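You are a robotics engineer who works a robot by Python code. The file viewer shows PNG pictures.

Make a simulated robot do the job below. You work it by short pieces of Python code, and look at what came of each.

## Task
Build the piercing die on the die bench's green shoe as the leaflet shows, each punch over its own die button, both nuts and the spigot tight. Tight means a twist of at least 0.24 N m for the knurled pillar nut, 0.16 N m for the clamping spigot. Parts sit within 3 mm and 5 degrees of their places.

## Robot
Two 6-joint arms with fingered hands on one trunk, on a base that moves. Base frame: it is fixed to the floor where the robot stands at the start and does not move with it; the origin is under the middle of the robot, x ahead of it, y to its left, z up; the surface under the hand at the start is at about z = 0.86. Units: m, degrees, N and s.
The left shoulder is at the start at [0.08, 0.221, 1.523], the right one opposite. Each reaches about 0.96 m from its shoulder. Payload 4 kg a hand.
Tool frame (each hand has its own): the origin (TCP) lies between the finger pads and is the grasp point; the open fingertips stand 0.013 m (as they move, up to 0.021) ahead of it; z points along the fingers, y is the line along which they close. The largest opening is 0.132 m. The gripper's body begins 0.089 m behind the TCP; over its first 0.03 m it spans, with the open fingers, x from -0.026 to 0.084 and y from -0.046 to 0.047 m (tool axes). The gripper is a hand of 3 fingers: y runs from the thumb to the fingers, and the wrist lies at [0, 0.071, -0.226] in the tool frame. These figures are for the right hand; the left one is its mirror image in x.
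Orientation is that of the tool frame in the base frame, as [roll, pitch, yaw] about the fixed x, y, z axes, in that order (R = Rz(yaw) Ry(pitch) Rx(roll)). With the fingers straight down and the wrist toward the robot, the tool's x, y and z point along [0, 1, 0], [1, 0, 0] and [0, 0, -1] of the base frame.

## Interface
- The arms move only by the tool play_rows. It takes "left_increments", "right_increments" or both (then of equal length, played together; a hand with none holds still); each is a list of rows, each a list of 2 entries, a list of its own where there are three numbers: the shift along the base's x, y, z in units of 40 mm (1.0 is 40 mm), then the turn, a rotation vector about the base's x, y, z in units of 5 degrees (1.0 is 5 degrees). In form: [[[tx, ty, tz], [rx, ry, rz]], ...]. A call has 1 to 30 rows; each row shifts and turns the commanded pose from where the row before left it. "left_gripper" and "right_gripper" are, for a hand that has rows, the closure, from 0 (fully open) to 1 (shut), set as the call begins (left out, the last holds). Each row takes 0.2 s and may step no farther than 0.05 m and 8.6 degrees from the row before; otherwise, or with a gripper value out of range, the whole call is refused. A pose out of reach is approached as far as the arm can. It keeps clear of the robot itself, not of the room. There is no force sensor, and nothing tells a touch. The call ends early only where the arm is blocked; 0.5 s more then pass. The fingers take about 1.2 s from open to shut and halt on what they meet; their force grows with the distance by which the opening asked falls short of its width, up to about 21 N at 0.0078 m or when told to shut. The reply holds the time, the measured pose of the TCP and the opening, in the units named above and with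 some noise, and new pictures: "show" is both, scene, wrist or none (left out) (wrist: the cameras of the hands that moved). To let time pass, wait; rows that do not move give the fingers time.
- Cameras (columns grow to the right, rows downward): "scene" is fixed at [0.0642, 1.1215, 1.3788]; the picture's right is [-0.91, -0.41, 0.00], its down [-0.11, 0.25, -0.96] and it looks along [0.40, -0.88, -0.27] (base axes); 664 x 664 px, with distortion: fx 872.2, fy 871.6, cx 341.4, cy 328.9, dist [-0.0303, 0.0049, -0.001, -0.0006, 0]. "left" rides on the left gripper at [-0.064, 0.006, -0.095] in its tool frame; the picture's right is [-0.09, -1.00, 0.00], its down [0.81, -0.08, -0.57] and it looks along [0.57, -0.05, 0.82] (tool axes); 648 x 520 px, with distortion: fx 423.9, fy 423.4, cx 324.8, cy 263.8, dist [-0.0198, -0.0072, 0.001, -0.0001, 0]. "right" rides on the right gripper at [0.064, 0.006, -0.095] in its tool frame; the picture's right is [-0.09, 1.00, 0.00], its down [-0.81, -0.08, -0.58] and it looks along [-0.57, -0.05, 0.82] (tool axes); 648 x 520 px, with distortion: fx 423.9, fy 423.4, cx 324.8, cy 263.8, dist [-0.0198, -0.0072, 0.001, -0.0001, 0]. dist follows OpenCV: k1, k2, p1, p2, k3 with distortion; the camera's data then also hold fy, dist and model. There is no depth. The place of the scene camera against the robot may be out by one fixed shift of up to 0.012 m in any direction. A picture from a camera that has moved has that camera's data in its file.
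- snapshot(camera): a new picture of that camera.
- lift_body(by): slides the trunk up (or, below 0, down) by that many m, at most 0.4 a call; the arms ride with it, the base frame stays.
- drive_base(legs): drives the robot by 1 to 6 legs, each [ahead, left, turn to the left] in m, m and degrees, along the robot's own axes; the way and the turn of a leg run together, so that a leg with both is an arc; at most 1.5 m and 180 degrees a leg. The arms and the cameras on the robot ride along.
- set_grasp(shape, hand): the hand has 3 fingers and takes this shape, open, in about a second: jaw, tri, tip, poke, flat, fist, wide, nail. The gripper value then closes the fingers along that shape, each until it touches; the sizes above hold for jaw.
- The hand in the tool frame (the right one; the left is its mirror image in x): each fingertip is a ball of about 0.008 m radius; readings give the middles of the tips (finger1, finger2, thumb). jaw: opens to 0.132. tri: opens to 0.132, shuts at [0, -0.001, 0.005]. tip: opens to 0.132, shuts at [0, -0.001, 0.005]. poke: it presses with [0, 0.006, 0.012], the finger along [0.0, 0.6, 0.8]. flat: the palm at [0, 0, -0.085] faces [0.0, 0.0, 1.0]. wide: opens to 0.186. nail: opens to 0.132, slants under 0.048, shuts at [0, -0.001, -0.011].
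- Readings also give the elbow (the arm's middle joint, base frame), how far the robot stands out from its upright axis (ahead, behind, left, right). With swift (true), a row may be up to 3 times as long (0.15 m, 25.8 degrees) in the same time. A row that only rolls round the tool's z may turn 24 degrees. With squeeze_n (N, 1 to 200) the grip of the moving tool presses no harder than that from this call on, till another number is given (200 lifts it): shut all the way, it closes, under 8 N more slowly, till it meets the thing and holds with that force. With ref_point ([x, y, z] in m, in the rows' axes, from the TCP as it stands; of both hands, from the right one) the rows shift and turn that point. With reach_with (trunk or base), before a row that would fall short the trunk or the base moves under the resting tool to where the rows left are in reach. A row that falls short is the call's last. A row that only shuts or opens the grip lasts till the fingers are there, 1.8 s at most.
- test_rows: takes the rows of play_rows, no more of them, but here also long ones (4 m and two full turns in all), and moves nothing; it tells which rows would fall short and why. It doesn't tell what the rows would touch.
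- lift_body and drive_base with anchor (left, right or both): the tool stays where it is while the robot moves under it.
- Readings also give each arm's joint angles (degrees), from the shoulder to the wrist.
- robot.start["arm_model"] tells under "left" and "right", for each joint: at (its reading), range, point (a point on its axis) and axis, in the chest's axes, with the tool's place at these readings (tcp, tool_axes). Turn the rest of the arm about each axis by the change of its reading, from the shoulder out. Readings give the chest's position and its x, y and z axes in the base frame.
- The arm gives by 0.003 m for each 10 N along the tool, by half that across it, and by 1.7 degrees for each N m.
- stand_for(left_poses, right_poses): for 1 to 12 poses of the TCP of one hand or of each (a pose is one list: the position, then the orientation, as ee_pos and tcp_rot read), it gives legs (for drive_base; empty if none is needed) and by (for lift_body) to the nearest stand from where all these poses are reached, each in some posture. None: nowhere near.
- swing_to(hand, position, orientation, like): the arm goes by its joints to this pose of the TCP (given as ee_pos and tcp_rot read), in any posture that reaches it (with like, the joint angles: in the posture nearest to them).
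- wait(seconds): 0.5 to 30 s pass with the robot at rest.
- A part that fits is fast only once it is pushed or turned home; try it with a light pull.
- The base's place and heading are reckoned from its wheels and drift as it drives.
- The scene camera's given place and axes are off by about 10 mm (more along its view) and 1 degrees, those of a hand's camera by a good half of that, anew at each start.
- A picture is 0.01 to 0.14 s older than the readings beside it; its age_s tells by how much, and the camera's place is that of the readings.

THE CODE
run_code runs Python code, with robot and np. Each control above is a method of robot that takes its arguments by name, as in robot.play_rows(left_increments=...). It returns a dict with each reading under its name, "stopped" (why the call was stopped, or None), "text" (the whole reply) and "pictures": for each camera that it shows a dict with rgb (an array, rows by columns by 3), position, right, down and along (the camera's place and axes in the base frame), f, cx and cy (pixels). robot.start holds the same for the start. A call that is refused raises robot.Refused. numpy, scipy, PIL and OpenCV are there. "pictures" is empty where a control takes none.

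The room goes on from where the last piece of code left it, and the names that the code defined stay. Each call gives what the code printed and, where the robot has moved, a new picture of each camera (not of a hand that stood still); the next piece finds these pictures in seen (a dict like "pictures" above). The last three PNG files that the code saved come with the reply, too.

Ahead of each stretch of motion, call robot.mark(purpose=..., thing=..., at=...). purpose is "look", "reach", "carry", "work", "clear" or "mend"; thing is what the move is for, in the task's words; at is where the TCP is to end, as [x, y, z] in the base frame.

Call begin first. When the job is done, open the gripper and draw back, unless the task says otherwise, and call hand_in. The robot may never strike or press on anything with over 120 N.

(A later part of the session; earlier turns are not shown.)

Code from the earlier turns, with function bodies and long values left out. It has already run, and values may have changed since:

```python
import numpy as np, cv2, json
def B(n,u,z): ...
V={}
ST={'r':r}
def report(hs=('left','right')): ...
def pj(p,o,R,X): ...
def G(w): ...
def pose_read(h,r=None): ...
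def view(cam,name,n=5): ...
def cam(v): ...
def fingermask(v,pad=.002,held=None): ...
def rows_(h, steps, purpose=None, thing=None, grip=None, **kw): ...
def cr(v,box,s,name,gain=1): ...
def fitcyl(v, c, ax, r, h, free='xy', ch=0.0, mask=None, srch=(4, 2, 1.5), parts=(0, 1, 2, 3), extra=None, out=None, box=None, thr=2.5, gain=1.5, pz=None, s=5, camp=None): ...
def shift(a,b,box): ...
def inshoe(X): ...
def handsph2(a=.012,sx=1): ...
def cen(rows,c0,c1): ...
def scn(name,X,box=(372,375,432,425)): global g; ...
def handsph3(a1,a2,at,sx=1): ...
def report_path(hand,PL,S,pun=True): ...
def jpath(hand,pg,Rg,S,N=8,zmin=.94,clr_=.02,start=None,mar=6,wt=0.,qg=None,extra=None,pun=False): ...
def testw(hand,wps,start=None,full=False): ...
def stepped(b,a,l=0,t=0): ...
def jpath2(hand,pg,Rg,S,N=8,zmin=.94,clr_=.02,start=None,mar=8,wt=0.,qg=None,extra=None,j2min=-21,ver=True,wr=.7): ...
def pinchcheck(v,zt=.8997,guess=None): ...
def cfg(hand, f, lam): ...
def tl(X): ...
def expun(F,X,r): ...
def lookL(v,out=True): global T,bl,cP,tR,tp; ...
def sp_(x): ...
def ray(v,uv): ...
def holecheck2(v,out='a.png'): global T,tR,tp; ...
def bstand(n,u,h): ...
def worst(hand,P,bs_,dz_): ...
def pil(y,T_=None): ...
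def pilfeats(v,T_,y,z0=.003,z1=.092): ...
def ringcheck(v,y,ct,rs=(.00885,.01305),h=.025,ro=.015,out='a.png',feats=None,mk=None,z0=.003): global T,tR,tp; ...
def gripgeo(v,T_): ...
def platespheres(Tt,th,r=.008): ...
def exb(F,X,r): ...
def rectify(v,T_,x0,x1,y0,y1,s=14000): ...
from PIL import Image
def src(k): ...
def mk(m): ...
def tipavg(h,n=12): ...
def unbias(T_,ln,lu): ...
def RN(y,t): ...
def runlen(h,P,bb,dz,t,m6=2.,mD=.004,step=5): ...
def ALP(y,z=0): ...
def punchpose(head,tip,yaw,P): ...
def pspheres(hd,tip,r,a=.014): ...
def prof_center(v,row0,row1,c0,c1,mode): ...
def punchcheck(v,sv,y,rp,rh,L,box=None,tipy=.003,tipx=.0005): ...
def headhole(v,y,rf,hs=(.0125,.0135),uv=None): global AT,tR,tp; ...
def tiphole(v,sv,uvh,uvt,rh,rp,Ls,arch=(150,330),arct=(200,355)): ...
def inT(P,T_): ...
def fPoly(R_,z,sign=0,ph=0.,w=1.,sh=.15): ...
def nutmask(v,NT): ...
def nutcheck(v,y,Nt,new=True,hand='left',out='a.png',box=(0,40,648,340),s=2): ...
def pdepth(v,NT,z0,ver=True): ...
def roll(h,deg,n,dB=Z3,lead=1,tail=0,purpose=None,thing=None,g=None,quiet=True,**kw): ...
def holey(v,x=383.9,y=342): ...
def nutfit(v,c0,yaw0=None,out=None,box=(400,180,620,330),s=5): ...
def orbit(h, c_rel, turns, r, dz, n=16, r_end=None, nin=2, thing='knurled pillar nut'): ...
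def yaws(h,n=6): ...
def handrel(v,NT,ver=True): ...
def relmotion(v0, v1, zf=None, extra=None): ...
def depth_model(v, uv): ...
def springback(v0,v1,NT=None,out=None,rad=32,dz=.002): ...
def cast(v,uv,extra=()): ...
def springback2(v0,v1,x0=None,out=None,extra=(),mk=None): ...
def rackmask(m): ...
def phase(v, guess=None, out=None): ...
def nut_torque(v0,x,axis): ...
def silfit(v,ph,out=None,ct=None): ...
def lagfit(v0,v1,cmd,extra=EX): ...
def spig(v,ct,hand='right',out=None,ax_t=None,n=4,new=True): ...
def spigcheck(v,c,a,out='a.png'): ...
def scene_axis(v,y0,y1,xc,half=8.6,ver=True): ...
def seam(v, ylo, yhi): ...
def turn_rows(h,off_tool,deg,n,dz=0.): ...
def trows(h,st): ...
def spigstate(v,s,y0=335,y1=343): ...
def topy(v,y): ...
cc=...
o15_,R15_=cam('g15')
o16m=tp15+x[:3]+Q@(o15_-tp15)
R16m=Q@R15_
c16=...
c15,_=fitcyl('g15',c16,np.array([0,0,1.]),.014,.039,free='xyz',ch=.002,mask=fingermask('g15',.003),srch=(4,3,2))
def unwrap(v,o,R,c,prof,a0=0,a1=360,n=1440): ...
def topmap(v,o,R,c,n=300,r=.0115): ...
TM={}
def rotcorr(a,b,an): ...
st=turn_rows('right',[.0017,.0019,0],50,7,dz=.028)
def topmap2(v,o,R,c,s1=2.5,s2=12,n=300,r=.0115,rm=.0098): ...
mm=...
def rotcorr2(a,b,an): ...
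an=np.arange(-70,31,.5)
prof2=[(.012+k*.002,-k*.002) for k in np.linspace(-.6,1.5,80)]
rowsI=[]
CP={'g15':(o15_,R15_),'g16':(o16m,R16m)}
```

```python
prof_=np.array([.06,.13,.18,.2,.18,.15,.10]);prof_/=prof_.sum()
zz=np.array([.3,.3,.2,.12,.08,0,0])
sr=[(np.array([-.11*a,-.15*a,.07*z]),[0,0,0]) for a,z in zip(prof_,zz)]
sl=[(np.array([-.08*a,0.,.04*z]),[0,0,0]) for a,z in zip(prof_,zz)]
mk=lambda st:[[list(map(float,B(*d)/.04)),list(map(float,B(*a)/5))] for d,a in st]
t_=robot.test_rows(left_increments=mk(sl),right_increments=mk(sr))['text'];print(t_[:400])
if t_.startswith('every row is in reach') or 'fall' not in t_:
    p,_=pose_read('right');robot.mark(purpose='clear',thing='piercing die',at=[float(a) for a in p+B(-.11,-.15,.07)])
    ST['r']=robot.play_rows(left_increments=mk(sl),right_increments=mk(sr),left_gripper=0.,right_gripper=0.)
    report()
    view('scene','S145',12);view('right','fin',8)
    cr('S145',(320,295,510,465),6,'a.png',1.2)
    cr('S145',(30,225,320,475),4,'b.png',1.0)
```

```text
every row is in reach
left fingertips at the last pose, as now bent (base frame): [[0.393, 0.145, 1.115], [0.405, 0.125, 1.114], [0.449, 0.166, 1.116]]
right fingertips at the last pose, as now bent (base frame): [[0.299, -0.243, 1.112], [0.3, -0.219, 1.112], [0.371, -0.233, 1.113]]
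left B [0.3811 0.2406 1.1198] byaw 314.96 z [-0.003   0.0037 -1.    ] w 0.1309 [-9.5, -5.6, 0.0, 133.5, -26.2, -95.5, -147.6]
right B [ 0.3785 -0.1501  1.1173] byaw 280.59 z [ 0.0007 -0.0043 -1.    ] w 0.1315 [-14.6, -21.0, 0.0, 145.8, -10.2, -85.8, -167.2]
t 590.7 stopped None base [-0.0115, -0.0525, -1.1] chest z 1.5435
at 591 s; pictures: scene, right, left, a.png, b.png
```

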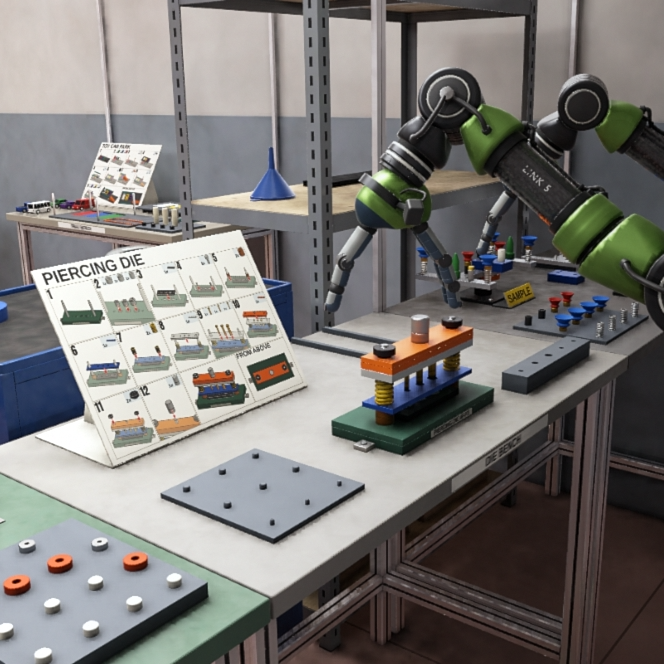

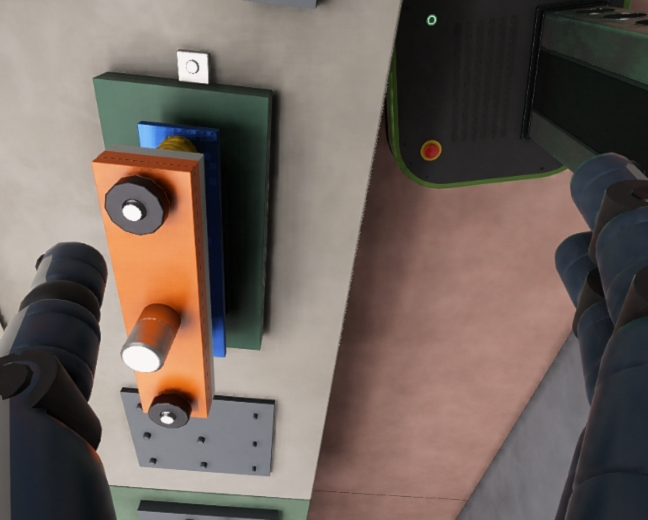

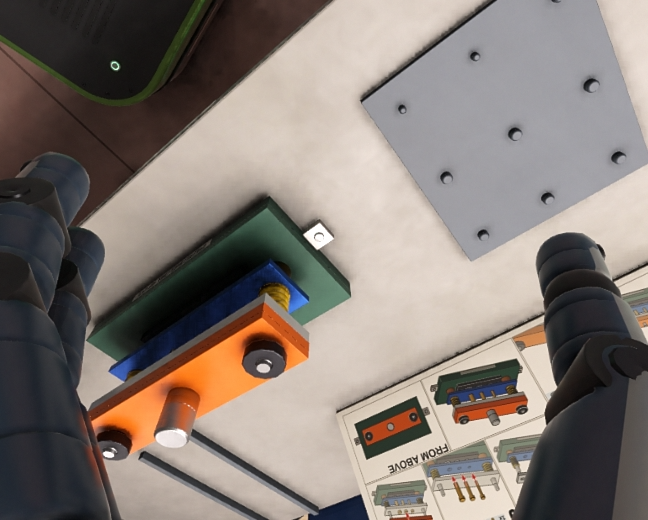

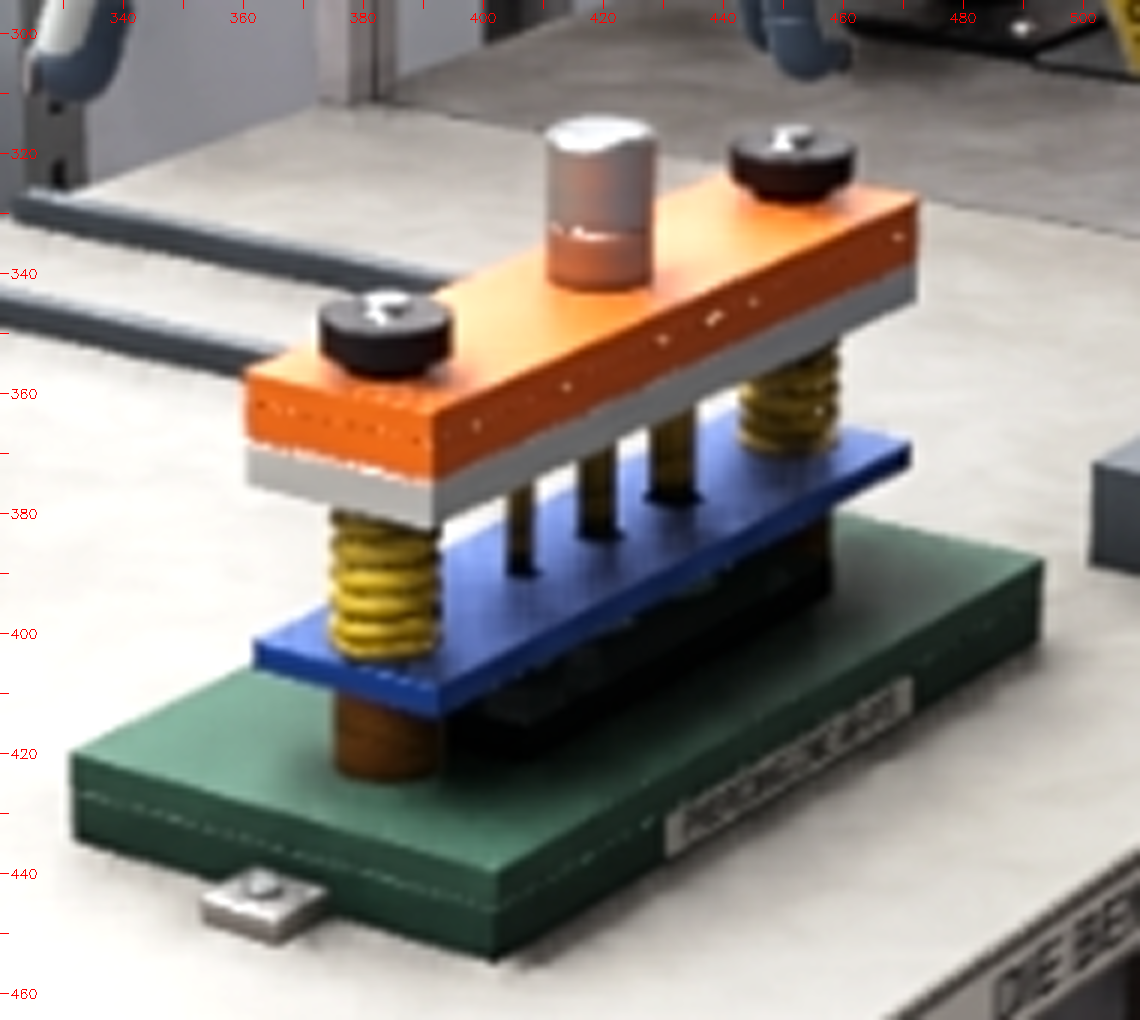

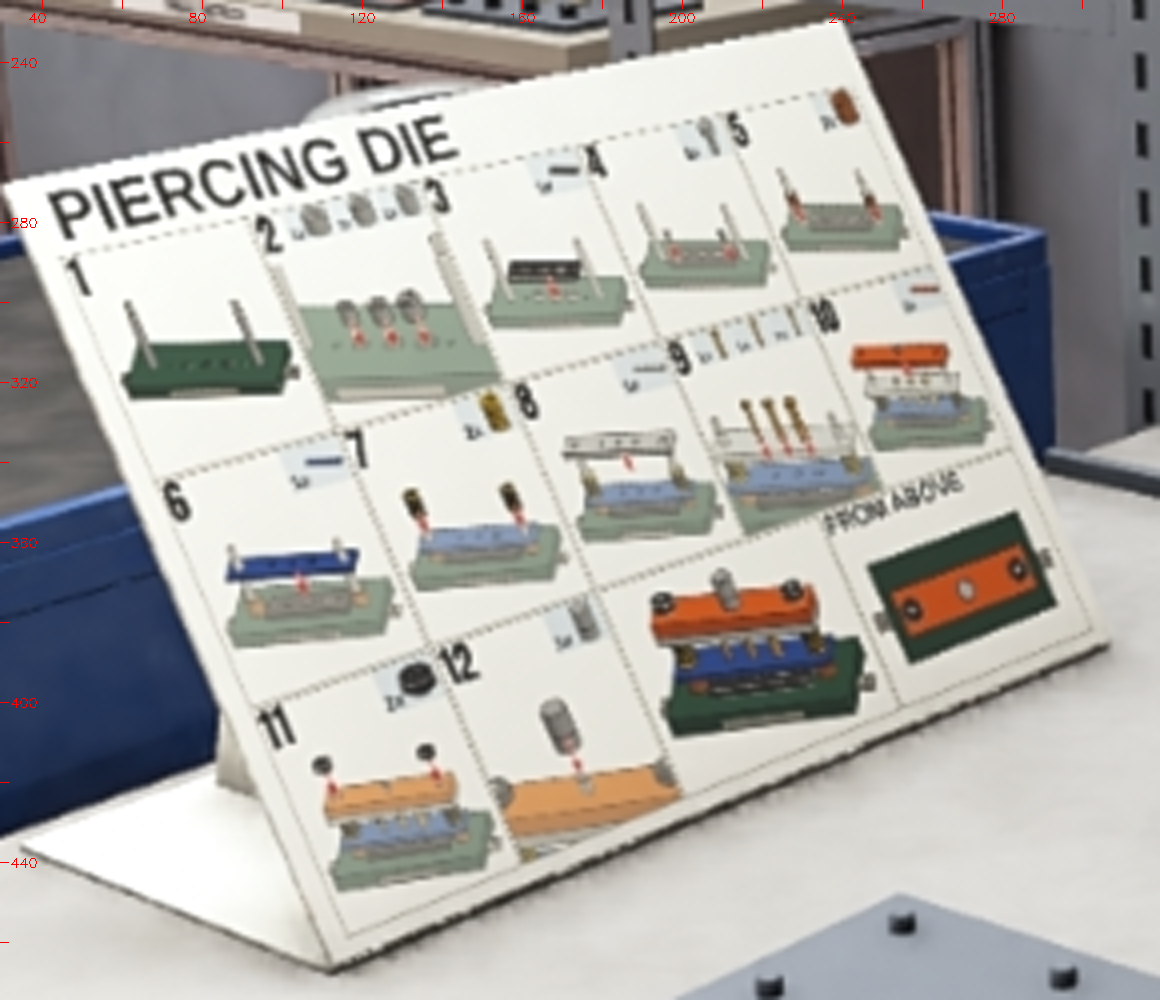

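```python
s0=None
try: s0=robot.start['pictures']['scene']['rgb']
except Exception as e: print('no start pic',e)
if s0 is None:
    ks=[k for k in V if V[k]['rgb'].shape[0]==664];print(ks[:3]);s0=V[ks[0]]['rgb']
s1=V['S145']['rgb']
d=np.abs(cv2.GaussianBlur(s0.astype(np.float32),(0,0),1)-cv2.GaussianBlur(s1.astype(np.float32),(0,0),1)).max(2)
Image.fromarray(np.hstack([s0,s1,np.dstack([np.clip(d*3,0,255).astype(np.uint8)]*3)])).save('a.png')
```

```text
at 591 s; pictures: a.png
```

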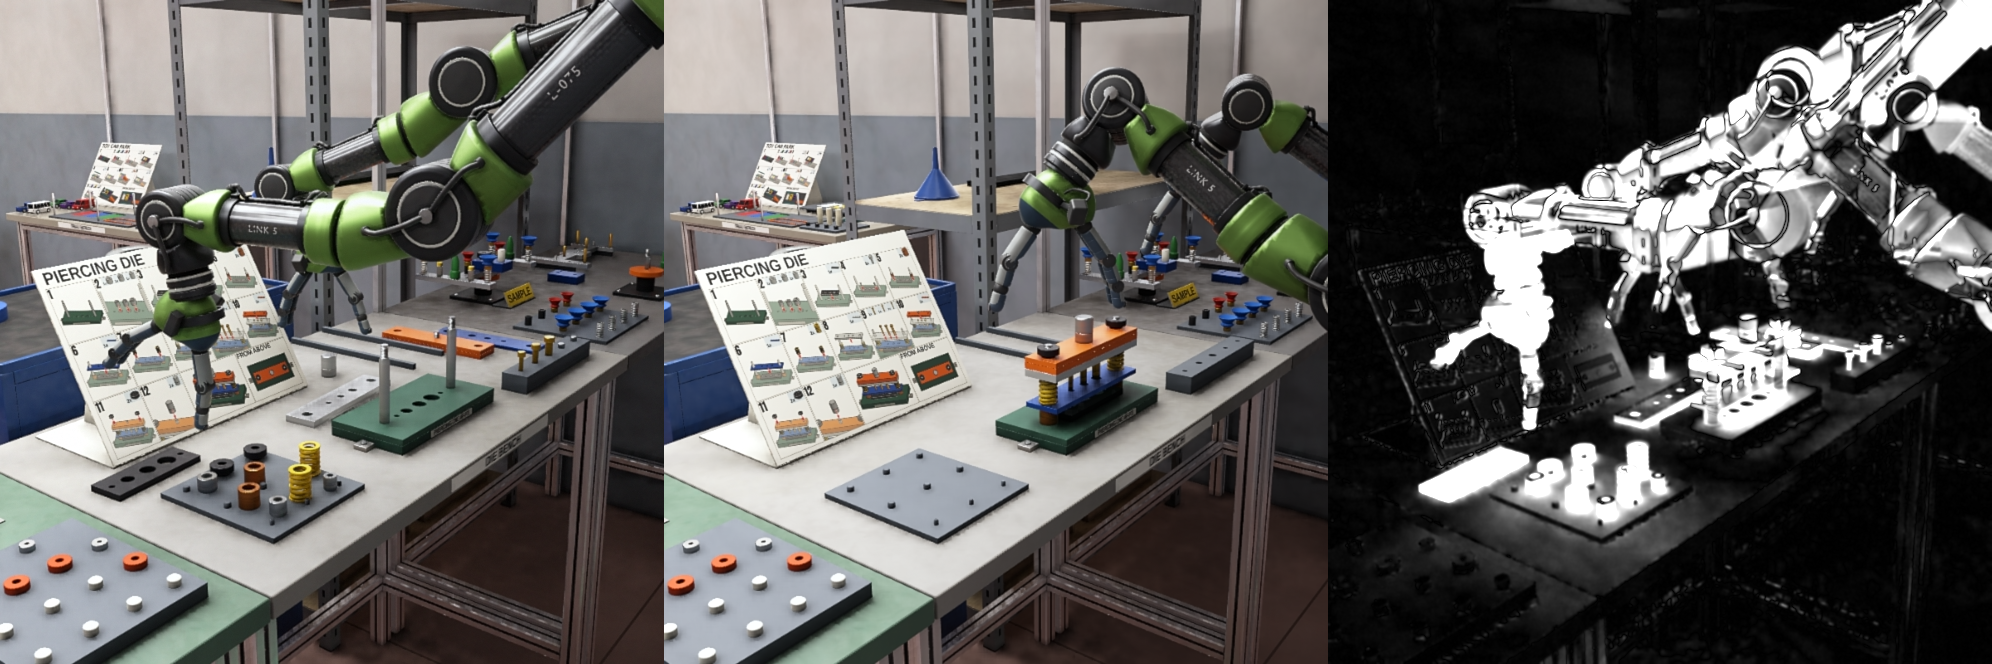

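Request:
hand_in()

```text
Handed in.
```

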